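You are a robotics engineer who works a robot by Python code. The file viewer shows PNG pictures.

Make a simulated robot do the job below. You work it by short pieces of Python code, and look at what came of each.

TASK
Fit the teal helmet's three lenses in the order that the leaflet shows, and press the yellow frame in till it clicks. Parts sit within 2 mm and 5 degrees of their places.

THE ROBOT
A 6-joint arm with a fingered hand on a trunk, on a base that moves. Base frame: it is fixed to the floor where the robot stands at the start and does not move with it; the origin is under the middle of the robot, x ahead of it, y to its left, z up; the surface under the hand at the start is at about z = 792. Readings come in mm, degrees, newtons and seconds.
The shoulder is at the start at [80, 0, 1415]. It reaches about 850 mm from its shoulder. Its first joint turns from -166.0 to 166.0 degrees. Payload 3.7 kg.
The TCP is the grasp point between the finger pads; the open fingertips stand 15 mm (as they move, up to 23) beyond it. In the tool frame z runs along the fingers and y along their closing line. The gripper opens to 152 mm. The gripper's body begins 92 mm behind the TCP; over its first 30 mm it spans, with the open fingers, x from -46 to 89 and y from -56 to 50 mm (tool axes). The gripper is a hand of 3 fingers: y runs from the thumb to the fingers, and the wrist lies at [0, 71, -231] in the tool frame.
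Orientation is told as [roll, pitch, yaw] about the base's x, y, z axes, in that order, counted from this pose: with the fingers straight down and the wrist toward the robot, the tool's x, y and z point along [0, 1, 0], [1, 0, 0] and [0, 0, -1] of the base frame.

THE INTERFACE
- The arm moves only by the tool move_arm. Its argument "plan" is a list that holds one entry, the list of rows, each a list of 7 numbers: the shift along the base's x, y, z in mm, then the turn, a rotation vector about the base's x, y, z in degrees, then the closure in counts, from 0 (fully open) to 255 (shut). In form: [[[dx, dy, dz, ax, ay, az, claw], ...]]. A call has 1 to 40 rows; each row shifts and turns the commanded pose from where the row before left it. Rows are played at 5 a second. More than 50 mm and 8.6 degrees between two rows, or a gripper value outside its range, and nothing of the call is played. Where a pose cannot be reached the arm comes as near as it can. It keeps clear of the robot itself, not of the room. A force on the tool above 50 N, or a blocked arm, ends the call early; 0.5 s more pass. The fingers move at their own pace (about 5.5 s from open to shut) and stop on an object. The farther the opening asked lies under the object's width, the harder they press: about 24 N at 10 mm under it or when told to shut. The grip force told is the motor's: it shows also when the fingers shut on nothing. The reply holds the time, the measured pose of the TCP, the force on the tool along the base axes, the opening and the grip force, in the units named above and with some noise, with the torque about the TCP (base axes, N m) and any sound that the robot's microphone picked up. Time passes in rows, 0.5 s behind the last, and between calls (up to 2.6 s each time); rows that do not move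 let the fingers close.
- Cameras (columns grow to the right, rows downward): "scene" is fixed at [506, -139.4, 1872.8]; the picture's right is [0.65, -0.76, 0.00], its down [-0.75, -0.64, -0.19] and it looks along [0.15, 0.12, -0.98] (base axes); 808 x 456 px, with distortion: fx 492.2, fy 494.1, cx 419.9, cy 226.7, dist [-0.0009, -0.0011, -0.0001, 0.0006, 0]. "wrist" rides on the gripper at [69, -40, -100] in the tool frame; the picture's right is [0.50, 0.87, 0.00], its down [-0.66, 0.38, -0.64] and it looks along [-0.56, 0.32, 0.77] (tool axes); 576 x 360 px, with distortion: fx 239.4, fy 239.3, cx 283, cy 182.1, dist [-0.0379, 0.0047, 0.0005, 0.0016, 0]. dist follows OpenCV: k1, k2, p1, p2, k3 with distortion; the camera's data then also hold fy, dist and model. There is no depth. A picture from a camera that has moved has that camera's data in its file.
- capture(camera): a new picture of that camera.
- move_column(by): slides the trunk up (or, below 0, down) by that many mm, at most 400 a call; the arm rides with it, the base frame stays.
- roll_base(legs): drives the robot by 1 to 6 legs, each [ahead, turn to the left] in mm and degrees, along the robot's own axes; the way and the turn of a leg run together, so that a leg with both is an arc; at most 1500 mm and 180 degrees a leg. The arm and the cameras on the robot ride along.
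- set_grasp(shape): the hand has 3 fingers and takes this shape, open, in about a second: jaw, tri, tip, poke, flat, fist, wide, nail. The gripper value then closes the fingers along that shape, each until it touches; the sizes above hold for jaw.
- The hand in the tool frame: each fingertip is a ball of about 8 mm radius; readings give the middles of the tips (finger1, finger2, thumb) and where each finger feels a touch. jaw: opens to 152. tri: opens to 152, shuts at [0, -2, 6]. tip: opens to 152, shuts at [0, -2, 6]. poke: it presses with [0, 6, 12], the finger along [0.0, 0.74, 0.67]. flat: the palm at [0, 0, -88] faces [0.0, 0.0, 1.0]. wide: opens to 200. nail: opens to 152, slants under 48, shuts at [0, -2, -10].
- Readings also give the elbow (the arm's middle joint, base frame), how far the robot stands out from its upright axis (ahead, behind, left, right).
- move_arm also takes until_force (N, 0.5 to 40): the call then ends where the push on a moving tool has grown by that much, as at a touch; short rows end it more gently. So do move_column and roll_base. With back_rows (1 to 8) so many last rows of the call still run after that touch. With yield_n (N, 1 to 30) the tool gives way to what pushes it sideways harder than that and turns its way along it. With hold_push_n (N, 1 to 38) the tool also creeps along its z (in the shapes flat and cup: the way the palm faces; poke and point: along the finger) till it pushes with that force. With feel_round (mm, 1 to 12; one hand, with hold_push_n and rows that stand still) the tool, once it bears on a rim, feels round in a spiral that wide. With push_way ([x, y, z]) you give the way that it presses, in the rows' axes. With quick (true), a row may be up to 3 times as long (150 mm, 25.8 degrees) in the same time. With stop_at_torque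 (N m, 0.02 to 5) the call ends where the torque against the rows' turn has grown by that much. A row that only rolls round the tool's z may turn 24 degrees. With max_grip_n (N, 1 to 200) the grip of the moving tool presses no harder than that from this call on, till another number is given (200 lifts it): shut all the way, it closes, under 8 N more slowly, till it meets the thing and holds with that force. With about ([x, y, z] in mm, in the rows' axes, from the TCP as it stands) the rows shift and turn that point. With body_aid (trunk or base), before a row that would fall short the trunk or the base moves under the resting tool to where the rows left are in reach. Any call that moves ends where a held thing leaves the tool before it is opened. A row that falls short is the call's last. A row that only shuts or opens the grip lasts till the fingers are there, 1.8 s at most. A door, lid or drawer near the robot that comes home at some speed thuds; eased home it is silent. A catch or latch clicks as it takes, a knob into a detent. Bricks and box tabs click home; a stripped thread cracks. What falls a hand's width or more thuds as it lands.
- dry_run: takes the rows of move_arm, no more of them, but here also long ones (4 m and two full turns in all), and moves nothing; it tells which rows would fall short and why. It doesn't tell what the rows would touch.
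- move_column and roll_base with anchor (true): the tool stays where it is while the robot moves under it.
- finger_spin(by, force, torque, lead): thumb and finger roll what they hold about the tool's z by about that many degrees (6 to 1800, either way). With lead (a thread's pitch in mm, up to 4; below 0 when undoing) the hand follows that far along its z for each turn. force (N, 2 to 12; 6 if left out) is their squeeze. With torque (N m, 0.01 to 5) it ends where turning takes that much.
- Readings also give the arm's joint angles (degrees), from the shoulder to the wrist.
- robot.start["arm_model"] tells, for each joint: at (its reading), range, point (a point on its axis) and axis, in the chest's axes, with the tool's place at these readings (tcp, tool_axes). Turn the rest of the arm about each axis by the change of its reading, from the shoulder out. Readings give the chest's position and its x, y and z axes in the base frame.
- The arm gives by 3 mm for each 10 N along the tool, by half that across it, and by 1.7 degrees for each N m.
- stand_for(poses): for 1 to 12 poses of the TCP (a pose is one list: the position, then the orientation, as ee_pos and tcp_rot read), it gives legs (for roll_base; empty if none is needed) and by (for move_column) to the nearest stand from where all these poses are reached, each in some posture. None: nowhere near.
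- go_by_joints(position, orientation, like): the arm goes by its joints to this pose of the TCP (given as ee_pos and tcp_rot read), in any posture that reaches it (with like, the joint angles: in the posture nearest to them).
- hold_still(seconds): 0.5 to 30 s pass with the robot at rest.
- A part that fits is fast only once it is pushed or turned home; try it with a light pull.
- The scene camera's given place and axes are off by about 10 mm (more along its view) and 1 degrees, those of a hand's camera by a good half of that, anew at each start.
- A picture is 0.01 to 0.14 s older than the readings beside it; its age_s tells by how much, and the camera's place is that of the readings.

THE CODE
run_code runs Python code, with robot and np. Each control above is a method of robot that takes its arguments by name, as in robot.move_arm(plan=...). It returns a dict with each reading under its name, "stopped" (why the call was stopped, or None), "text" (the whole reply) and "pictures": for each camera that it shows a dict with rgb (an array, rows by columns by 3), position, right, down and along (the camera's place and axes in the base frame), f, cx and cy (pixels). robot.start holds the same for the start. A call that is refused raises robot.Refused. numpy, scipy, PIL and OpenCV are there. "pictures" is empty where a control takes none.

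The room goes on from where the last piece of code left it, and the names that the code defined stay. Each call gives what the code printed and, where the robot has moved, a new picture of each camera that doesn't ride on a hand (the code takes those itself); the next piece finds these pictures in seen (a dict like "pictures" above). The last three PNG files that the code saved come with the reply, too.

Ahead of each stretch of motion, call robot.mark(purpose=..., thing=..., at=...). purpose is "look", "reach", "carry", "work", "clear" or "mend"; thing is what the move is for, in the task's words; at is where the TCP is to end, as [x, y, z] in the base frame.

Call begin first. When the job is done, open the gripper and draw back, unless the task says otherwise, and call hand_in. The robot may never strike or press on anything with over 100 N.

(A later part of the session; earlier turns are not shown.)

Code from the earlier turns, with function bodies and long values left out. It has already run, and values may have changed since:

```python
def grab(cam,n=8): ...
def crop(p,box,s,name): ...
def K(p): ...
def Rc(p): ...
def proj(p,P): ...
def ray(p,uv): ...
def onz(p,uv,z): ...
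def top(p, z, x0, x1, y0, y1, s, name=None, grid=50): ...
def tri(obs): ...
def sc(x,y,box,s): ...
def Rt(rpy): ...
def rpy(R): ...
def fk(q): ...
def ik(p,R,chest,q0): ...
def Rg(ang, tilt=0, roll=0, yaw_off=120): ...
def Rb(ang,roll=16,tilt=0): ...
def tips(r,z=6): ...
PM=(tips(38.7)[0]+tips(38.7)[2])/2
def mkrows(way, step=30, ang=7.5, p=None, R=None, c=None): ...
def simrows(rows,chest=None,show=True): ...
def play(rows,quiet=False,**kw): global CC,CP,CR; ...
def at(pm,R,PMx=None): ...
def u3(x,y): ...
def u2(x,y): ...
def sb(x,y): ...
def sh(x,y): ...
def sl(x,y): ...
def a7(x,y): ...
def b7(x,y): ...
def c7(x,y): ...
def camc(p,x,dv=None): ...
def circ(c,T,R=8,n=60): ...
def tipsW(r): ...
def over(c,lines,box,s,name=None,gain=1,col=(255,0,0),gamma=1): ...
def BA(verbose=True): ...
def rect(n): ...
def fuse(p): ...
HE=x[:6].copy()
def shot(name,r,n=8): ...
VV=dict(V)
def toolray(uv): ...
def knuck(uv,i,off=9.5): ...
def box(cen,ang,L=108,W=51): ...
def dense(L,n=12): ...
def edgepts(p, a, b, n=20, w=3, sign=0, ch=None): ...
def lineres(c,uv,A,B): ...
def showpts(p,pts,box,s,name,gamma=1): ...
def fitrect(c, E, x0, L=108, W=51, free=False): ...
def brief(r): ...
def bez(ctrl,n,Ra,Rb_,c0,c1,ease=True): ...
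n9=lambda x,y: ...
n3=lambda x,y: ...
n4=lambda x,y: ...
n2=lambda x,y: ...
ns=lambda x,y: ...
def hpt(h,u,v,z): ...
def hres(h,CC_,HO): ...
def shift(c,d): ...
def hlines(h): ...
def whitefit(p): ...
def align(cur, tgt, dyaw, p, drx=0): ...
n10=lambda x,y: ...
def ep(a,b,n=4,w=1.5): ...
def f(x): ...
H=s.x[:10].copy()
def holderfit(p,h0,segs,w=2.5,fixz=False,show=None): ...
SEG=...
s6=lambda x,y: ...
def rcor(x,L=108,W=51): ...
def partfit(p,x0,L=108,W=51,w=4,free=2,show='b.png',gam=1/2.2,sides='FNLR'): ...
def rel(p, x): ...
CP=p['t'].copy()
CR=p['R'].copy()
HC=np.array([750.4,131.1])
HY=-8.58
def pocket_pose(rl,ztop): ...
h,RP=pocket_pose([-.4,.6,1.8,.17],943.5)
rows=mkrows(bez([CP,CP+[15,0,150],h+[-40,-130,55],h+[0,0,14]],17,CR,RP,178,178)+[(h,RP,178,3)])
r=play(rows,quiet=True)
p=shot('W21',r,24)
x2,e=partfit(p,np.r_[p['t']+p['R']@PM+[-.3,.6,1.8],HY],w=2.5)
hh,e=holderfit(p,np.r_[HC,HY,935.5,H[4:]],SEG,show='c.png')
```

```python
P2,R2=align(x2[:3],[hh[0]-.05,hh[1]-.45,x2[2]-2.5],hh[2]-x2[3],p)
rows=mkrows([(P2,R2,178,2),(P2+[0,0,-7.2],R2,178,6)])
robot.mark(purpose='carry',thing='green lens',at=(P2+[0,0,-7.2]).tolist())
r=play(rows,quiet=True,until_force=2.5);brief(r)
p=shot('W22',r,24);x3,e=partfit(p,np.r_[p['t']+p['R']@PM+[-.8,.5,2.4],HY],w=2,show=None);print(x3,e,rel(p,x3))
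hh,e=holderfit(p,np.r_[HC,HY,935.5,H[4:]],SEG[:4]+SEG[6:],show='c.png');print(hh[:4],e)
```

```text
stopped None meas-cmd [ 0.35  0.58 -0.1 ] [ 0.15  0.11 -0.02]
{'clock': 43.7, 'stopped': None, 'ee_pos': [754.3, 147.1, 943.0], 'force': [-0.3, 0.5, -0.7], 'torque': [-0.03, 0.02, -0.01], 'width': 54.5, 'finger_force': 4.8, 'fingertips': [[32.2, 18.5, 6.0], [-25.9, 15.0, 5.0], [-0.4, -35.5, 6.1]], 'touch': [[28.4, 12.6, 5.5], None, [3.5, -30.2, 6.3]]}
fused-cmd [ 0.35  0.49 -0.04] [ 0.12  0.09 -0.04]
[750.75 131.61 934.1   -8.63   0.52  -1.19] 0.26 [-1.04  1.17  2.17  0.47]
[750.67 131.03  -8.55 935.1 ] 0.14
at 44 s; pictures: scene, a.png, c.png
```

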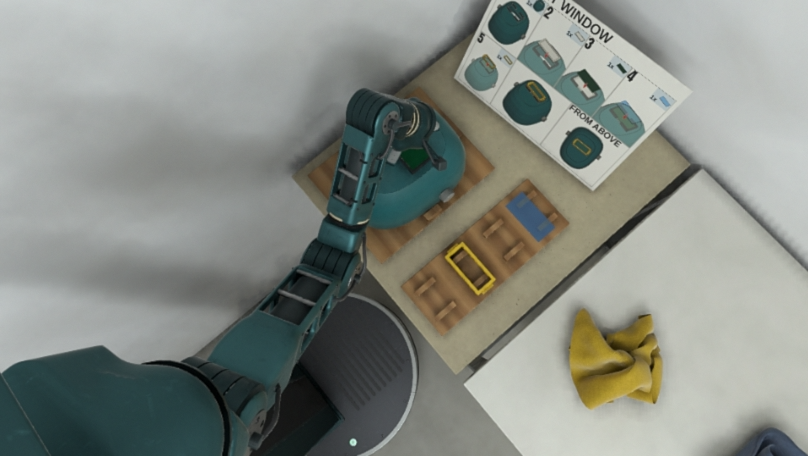

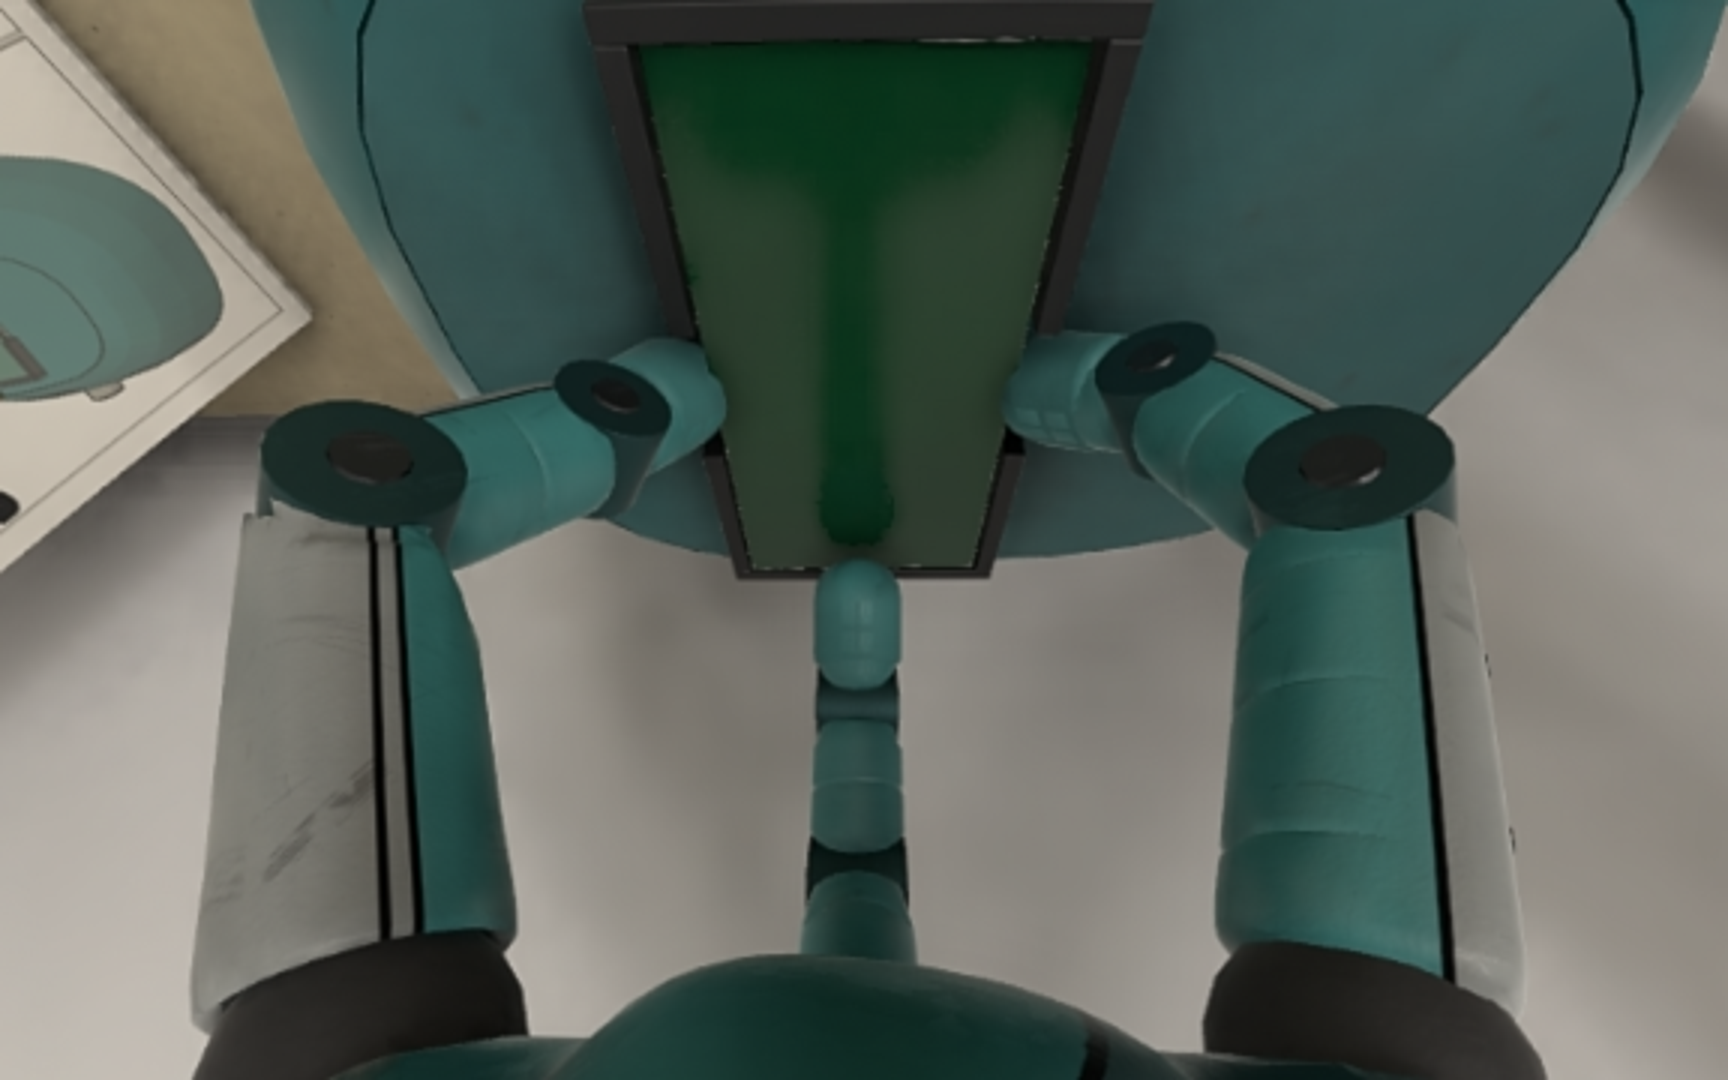

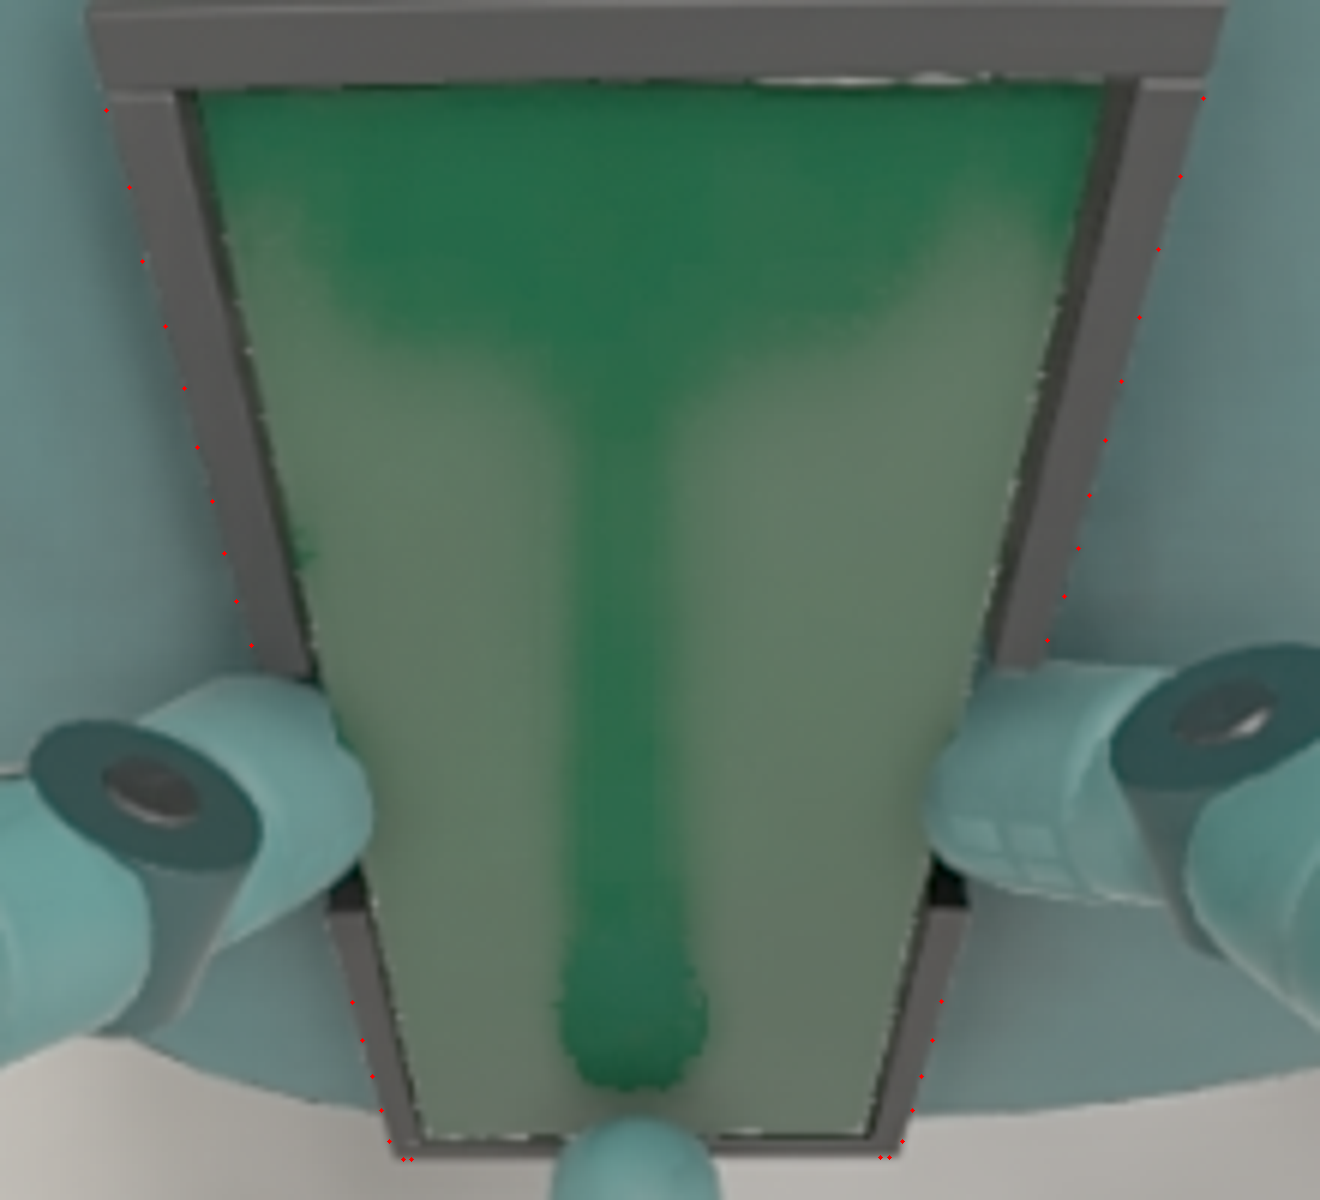

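```python
robot.mark(purpose='clear',thing='green lens',at=(CP+[0,0,25]).tolist())
r=play([[0,0,0,0,0,0,142]]+[[0,0,d,0,0,0,c_] for d,c_ in((4,142),(9,140),(12,130))],quiet=True);brief(r);p=shot('W23',r,24);c=camc(p,HE)
hh,e=holderfit(p,np.r_[HC,HY,935.5,H[4:]],SEG);print(hh[:4],e)
x3,e=partfit(p,np.r_[hh[:2],hh[3]-6,HY],w=2,sides='FNL');print(x3,e)
GB=np.array([837.6,-155.2,798.6]);RBl=Rb(-8.6);g=at(GB,RBl)
rows=mkrows(bez([CP,CP+[10,-130,35],g+[-20,5,170],g+[0,0,22]],13,CR,RBl,130,130)+[(g,RBl,130,3)]);simrows(rows)
print(robot.dry_run(plan=[rows])['text'])
```

```text
stopped None meas-cmd [-0.75 -0.22 -0.8 ] [ 0.09  0.03 -0.12]
{'clock': 45.8, 'stopped': None, 'ee_pos': [753.2, 146.3, 967.3], 'force': [0.0, 0.7, 0.0], 'torque': [0.0, 0.04, 0.01], 'width': 74.5, 'finger_force': 0.0, 'fingertips': [[39.3, 22.7, 5.2], [-39.0, 22.5, 6.2], [-0.5, -44.7, 5.6]]}
fused-cmd [-0.61 -0.21 -0.79] [ 0.06  0.03 -0.09]
[749.98 130.59  -8.59 934.72] 0.15
[749.67 127.47 927.99  -8.73   1.99  -0.58] 0.35
[755. 133. 971.] [-14.  -8. 142.] 130 [ -27.   33.   99.  -21. -102. -127.] 0.0
[757. 113. 976.] [-14.  -8. 142.] 130 [ -24.   33.  100.  -19. -103. -130.] 0.0
[761.  86. 980.] [-14.  -8. 142.] 130 [ -20.   33.  101.  -17. -103. -132.] 0.0
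[767.  54. 982.] [-14.  -8. 142.] 130 [ -16.   33.  101.  -15. -102. -136.] 0.0
[776.  18. 981.] [-14.  -8. 142.] 130 [ -11.   33.  100.  -12. -101. -139.] 0.0
[786. -19. 976.] [-14.  -8. 142.] 130 [  -6.   34.   97.  -10.  -98. -142.] 0.0
[798. -55. 963.] [-14.  -8. 142.] 130 [  -2.   35.   92.   -7.  -93. -145.] 0.0
[809. -87. 944.] [-14.  -8. 142.] 130 [   2.   36.   85.   -5.  -87. -148.] 0.0
[ 820. -111.  919.] [-14.  -8. 142.] 130 [   5.   37.   77.   -3.  -80. -149.] 0.0
[ 829. -127.  891.] [-14.  -8. 142.] 130 [   6.   38.   69.   -3.  -73. -151.] 0.0
[ 835. -134.  866.] [-14.  -8. 142.] 130 [   7.   39.   62.   -2.  -67. -151.] 0.0
[ 838. -138.  845.] [-14.  -8. 142.] 130 [   7.   40.   55.   -2.  -61. -151.] 0.0
[ 840. -138.  832.] [-14.  -8. 142.] 130 [   7.   41.   51.   -2.  -58. -151.] 0.0
[ 840. -138.  824.] [-14.  -8. 142.] 130 [   7.   41.   49.   -2.  -56. -151.] 0.0
[ 840. -138.  817.] [-14.  -8. 142.] 130 [   7.   42.   47.   -2.  -54. -151.] 0.0
[ 840. -138.  810.] [-14.  -8. 142.] 130 [   7.   42.   44.   -2.  -52. -151.] 0.0
every row is in reach
fingertips at the last pose, as now bent (base frame): [[798.0, -151.0, 798.0], [846.0, -93.0, 817.0], [876.0, -163.0, 798.0]]
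at 46 s; pictures: scene, a.png, b.png
```

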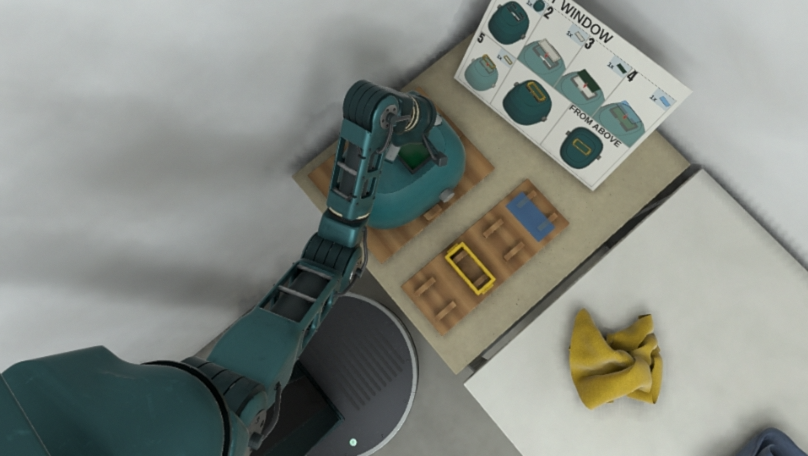

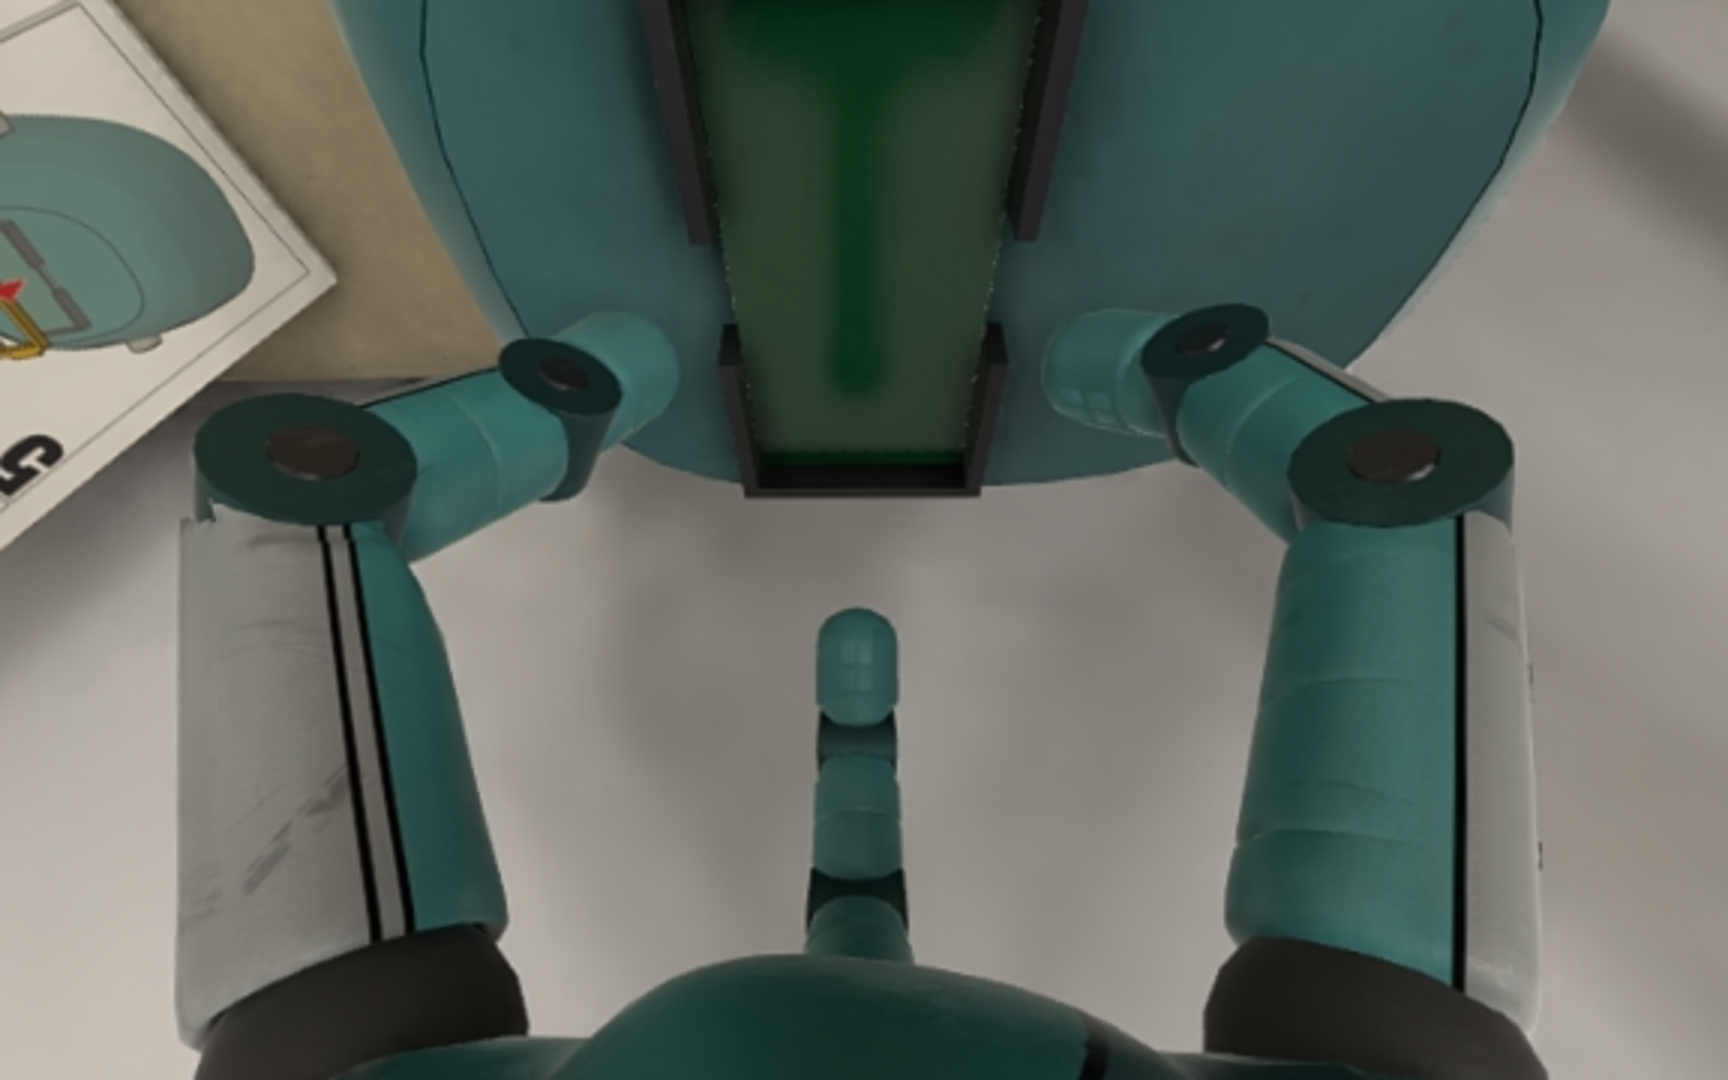

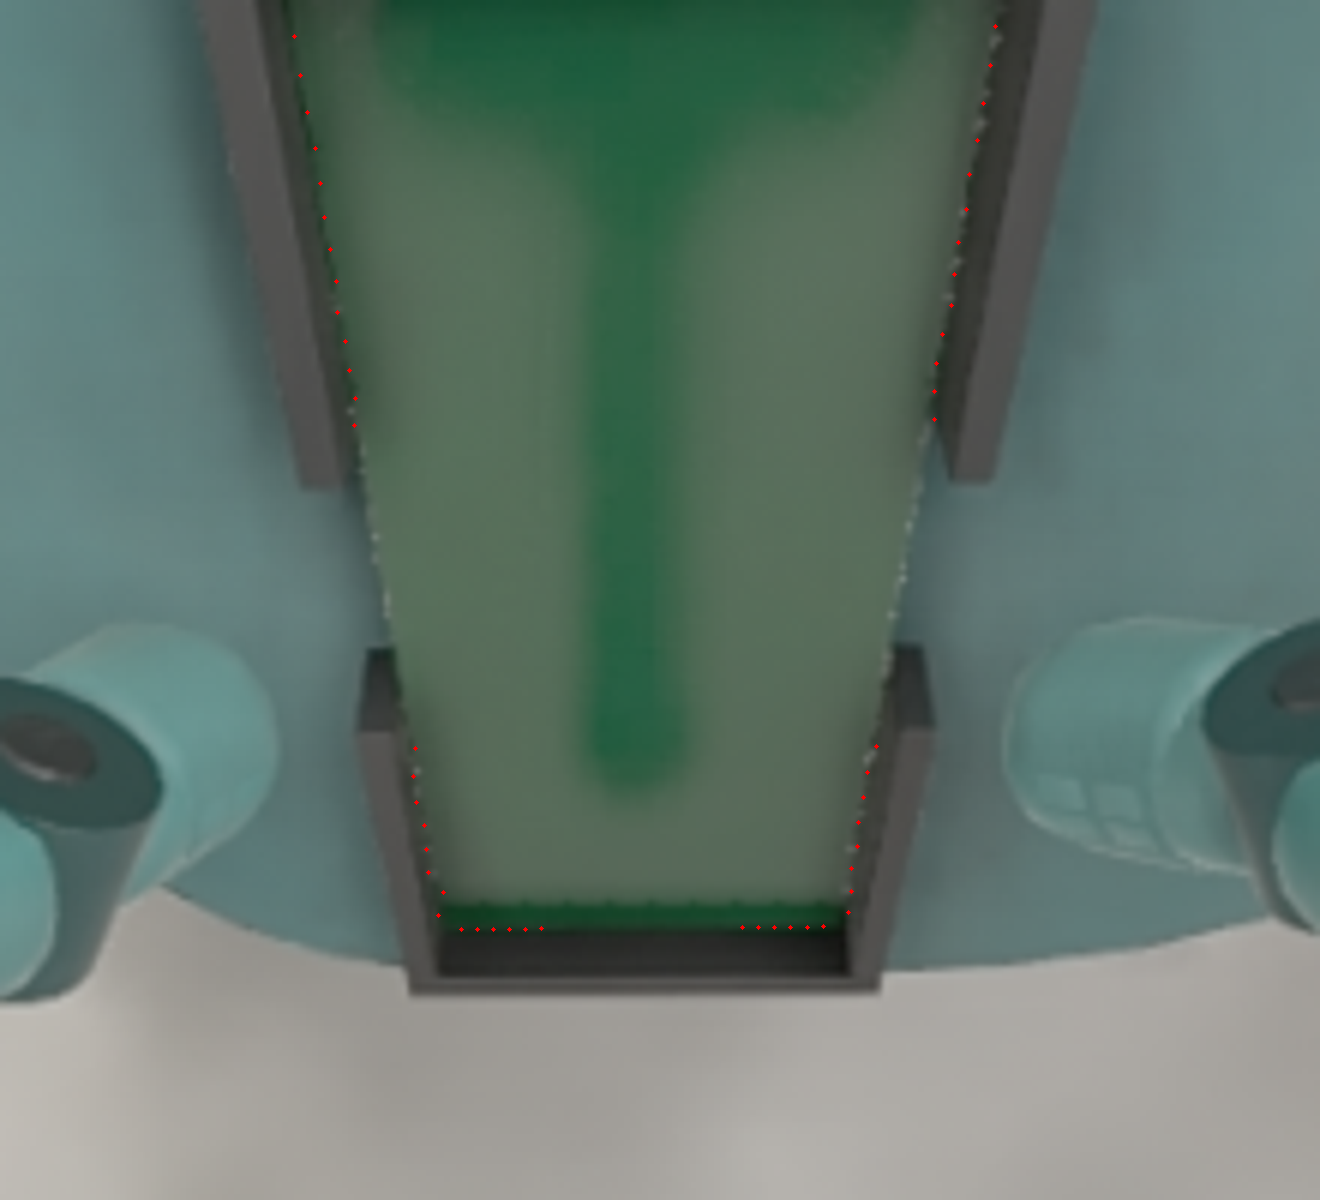

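```python
robot.mark(purpose='reach',thing='blue lens',at=g.tolist())
r=play(rows,quiet=True);brief(r);p=shot('W24',r,16)
x2,e=partfit(p,np.r_[GB,-8.6]);print(x2,e,rel(p,x2))
S2=grab('scene',12);crop(S2,(365,105,445,185),10,'c.png')
```

```text
stopped None meas-cmd [ 0.47  0.04 -0.9 ] [0.07 0.17 0.14]
{'clock': 49.5, 'stopped': None, 'ee_pos': [840.6, -138.4, 808.8], 'force': [0.7, -0.1, 0.2], 'torque': [0.03, 0.02, 0.02], 'width': 74.5, 'finger_force': 0.1, 'fingertips': [[39.3, 22.7, 5.2], [-39.0, 22.5, 6.2], [-0.5, -44.7, 5.6]]}
fused-cmd [-0.11  0.46  0.03] [-0.01  0.13  0.17]
[ 836.55 -155.98  800.17   -8.61    0.29   -0.33] 0.11 [-0.77 -1.36  1.53 -0.17]
at 50 s; pictures: scene, a.png, b.png, c.png
```

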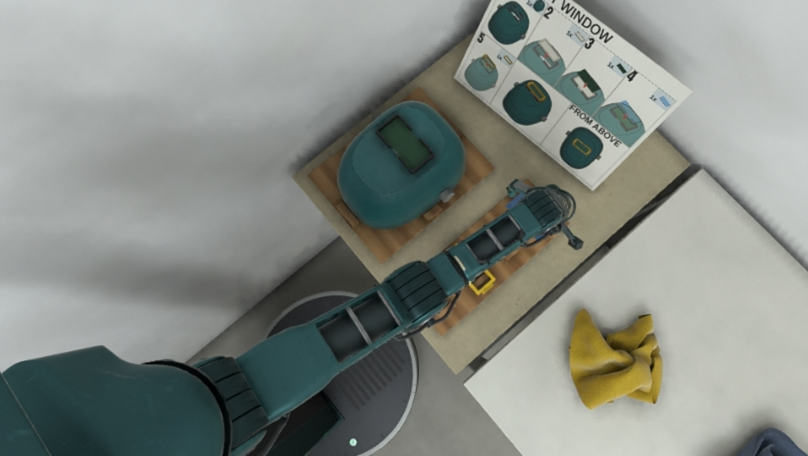

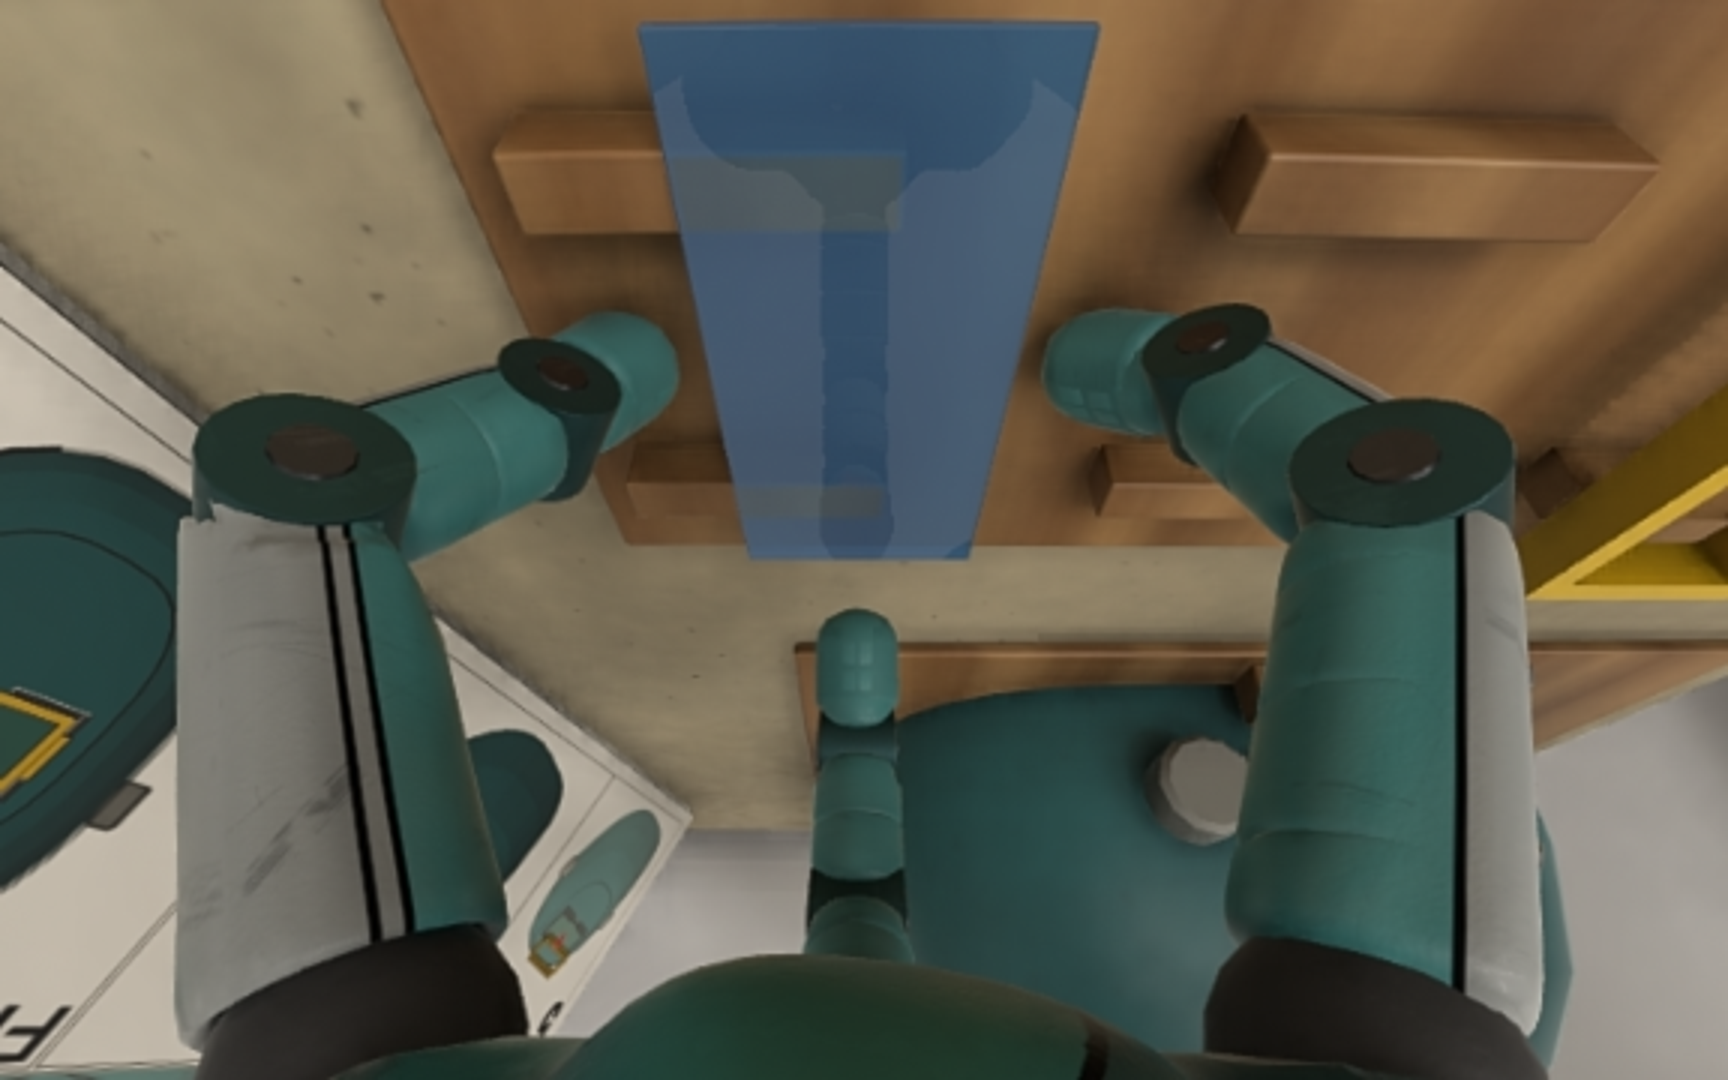

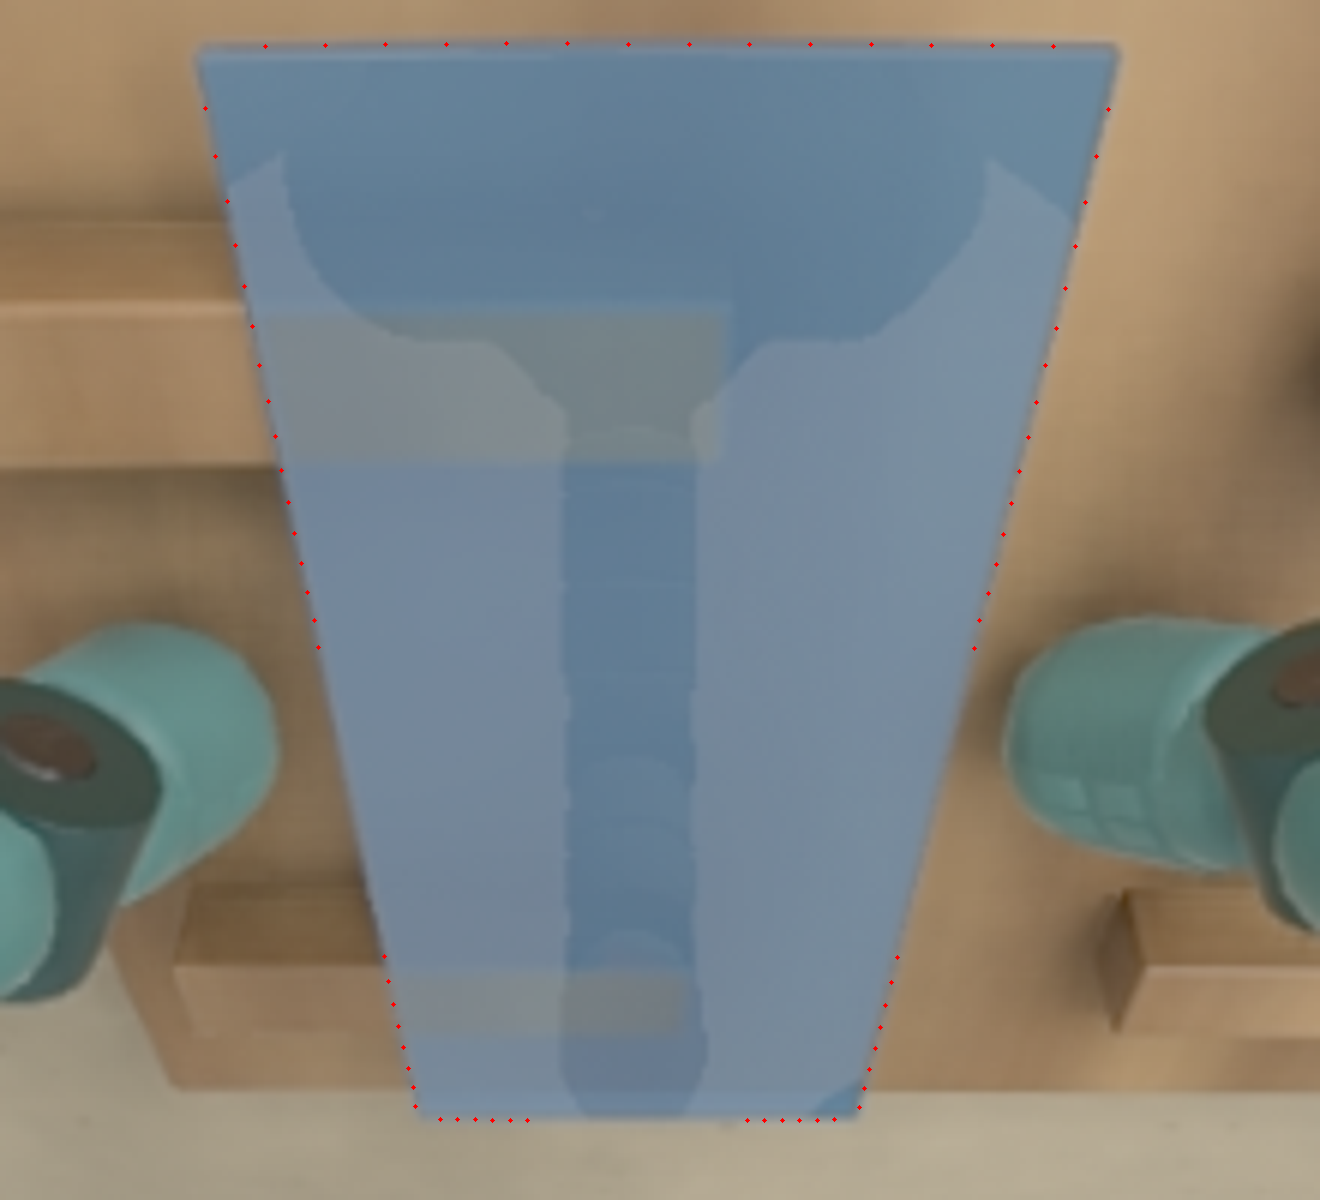

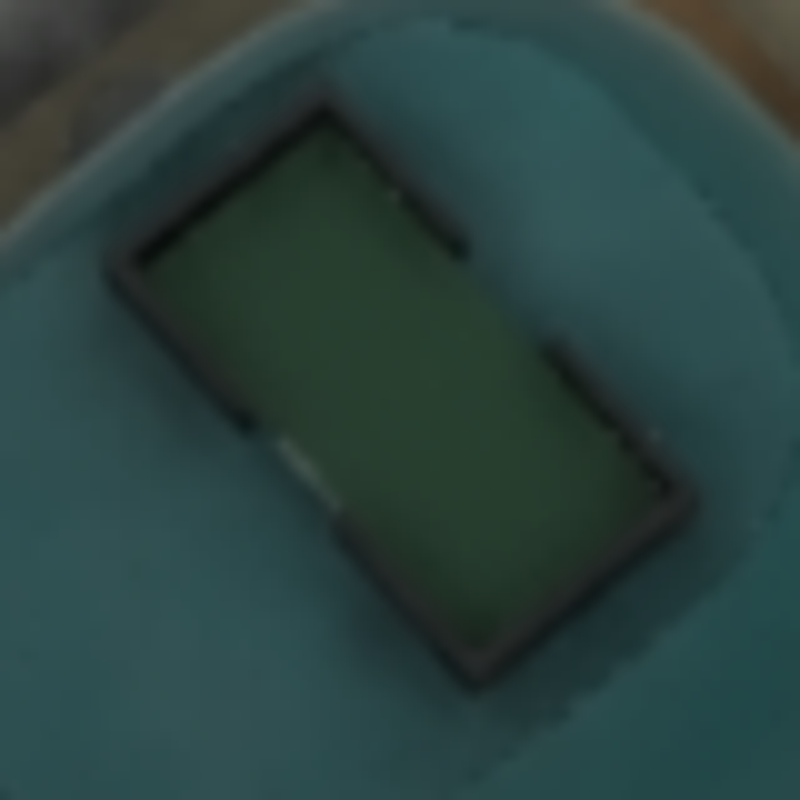

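```python
robot.mark(purpose='reach',thing='blue lens',at=(CP+[-.5,-.5,1.5]).tolist())
r=play([[-.5,-.5,1.5,0,0,0,136],[0,0,0,0,0,0,142]]+[[0,0,0,0,0,0,178]]*4,quiet=True,max_grip_n=5);brief(r)
p=shot('W25',r,16);x2,e=partfit(p,np.r_[p['t']+p['R']@PM+[-.3,0,1.3],-8.6]);print(x2,e,rel(p,x2))
```

```text
stopped None meas-cmd [ 0.37 -0.86  0.1 ] [0.07 0.17 0.14]
{'clock': 51.6, 'stopped': None, 'ee_pos': [840.0, -139.8, 811.3], 'force': [0.6, -0.8, 0.3], 'mean force': [0.25, 0.19, -0.08], 'torque': [0.0, -0.03, 0.0], 'width': 54.0, 'finger_force': 4.9, 'fingertips': [[33.2, 19.4, 5.8], [-23.9, 14.1, 4.2], [-0.1, -36.4, 6.3]], 'touch': [[29.3, 14.0, 5.6], None, [3.0, -30.5, 6.1]]}
fused-cmd [ 0.44 -0.16  0.03] [0.05 0.18 0.13]
[ 836.73 -152.84  800.6    -7.42    0.13   -0.26] 0.4 [-1.19  2.89  0.48  1.05]
at 52 s; pictures: scene, a.png, b.png
```

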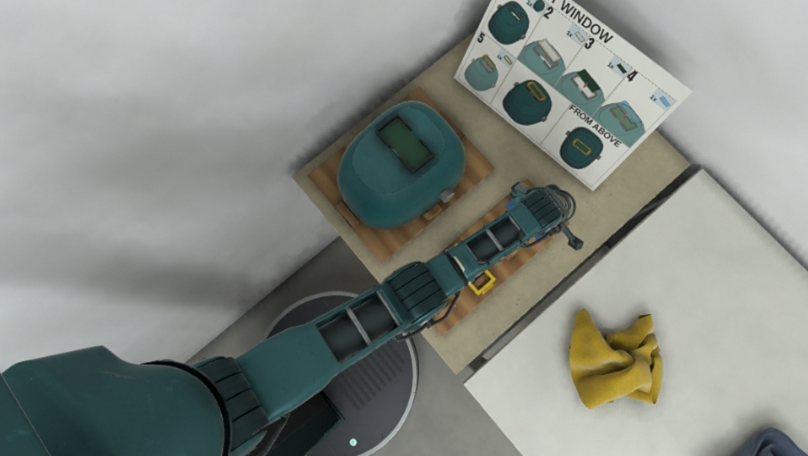

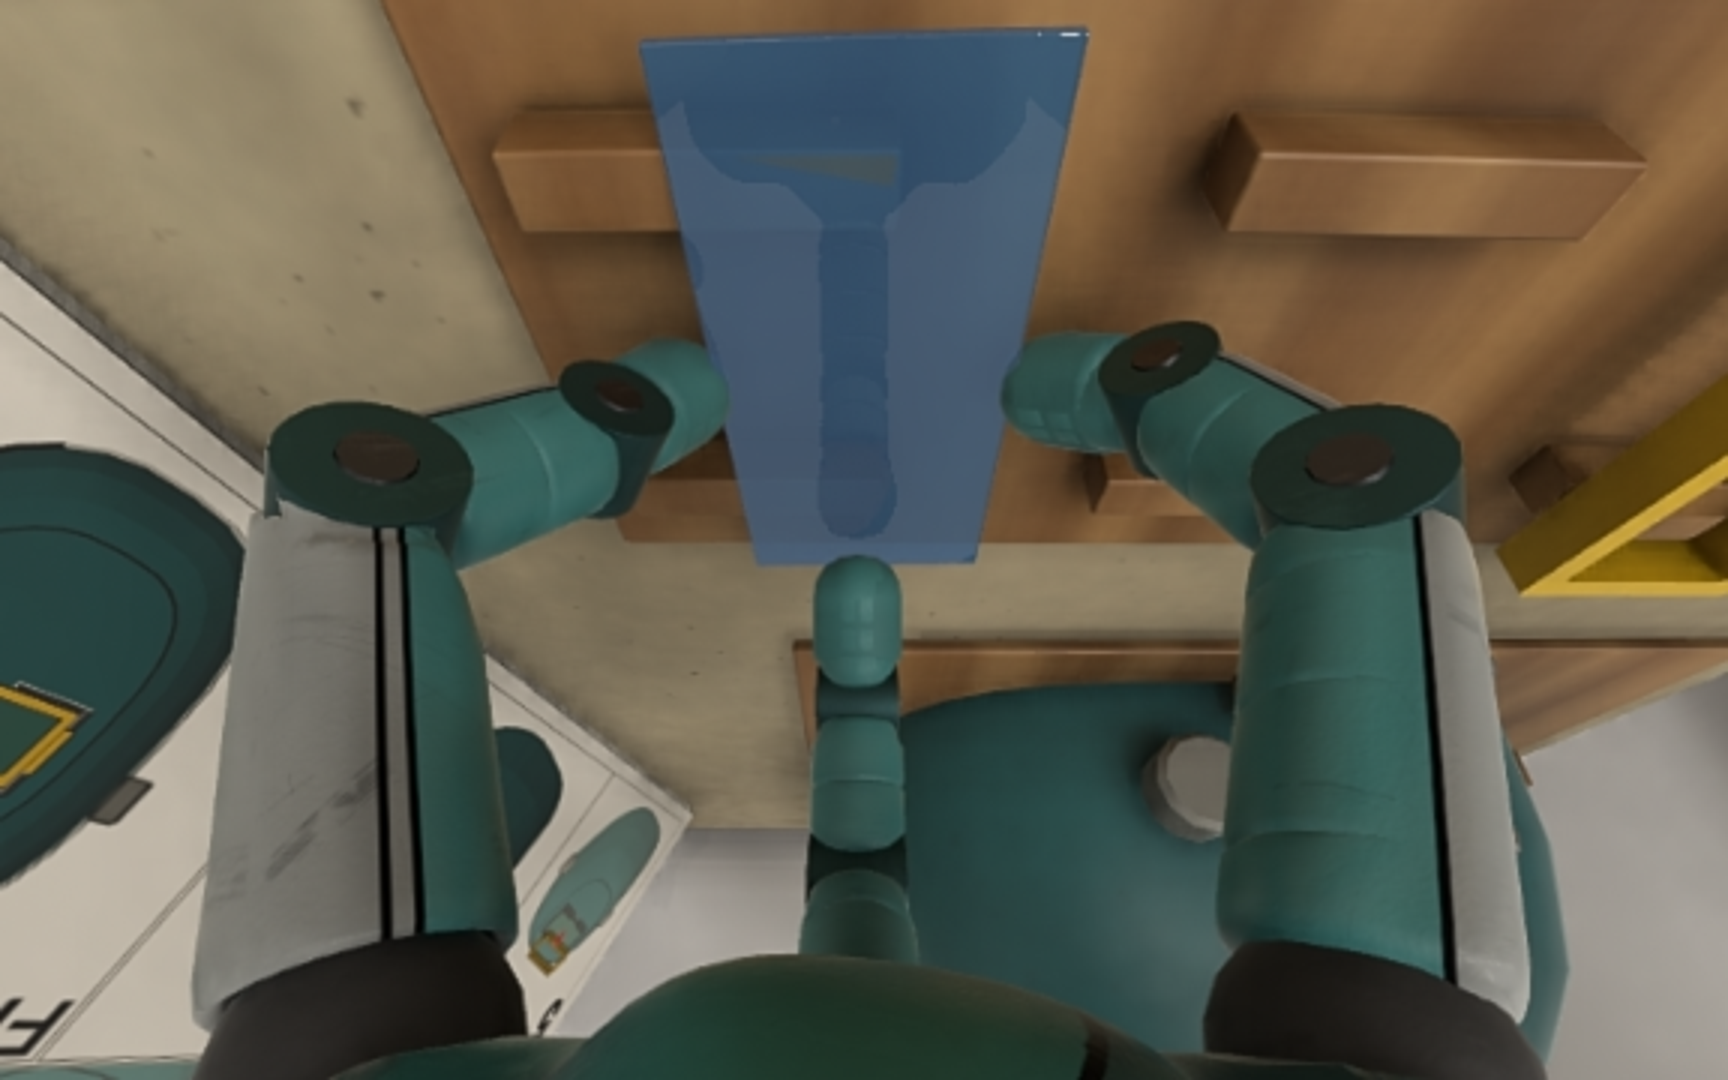

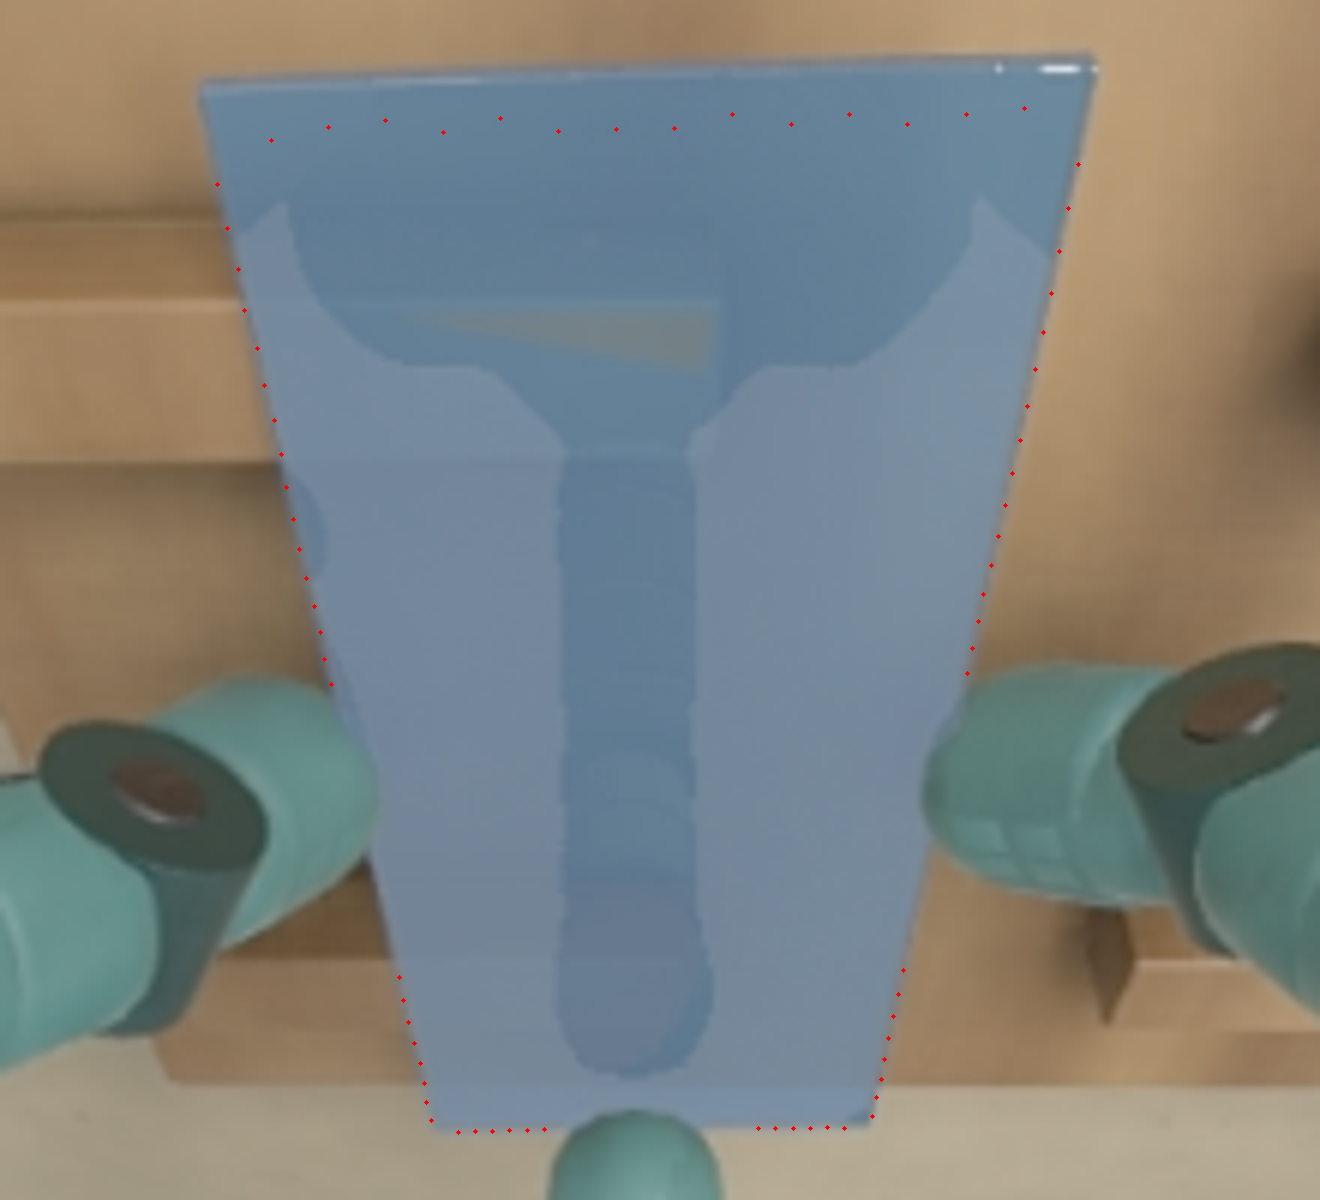

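```python
robot.mark(purpose='carry',thing='blue lens',at=(CP+[0,0,26]).tolist())
r=play([[0,0,d,0,0,0,178] for d in (2,4,6,7,7)],quiet=True);brief(r)
p=shot('W26',r,16)
def heldfit(p,cs,show='b.png',w=2,L=108,W=51):
    # cs: 3x-picture corners FR, NR, NL, FL
    c=camc(p,HE);g_=dict(p);g_['rgb']=255*(p['rgb']/255)**(1/2.2);FR,NR,NL,FL=[u3(*q) for q in cs]
    def seg(a,b,rs): return np.concatenate([edgepts(g_,a+(b-a)*s0,a+(b-a)*s1,n,w) for s0,s1,n in rs])
    E={'F':seg(FR,FL,[(.04,.53,20),(.84,.98,10)]),'N':seg(NR,NL,[(.04,.53,20),(.84,.98,10)]),'L':seg(FL,NL,[(.04,.24,7),(.72,.96,7)]),'R':seg(FR,NR,[(.05,.95,16)])}
    if show: showpts(p,list(E.values()),(180,0,400,200),6,show,gamma=.6)
    return fitrect(c,E,np.r_[p['t']+p['R']@PM,-8],L,W,free=2)
CB=[(639,42),(1089,29),(976,563),(757,565)]
for v in ('W25','W26'):
    x2,e=heldfit(VV[v],CB);print(x2,e,rel(VV[v],x2))
```

```text
stopped None meas-cmd [1.57 1.34 0.4 ] [-0.13  0.07  0.15]
{'clock': 52.9, 'stopped': None, 'ee_pos': [841.2, -137.6, 837.6], 'force': [0.8, -0.5, 0.2], 'torque': [-0.03, -0.03, 0.0], 'width': 54.0, 'finger_force': 5.0, 'fingertips': [[33.2, 19.4, 5.8], [-23.9, 14.1, 4.2], [-0.1, -36.4, 6.3]], 'touch': [[29.2, 14.0, 5.7], None, [3.5, -30.2, 6.6]]}
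fused-cmd [0.91 0.66 0.55] [-0.07  0.05  0.09]
[ 836.35 -155.54  801.11   -7.4     1.29   -0.33] 0.23 [-1.23  0.16  0.99  1.08]
[ 836.8  -154.88  827.74   -7.43    1.29   -0.74] 0.14 [-1.25  0.02  1.07  1.07]
at 53 s; pictures: scene, a.png, b.png
```

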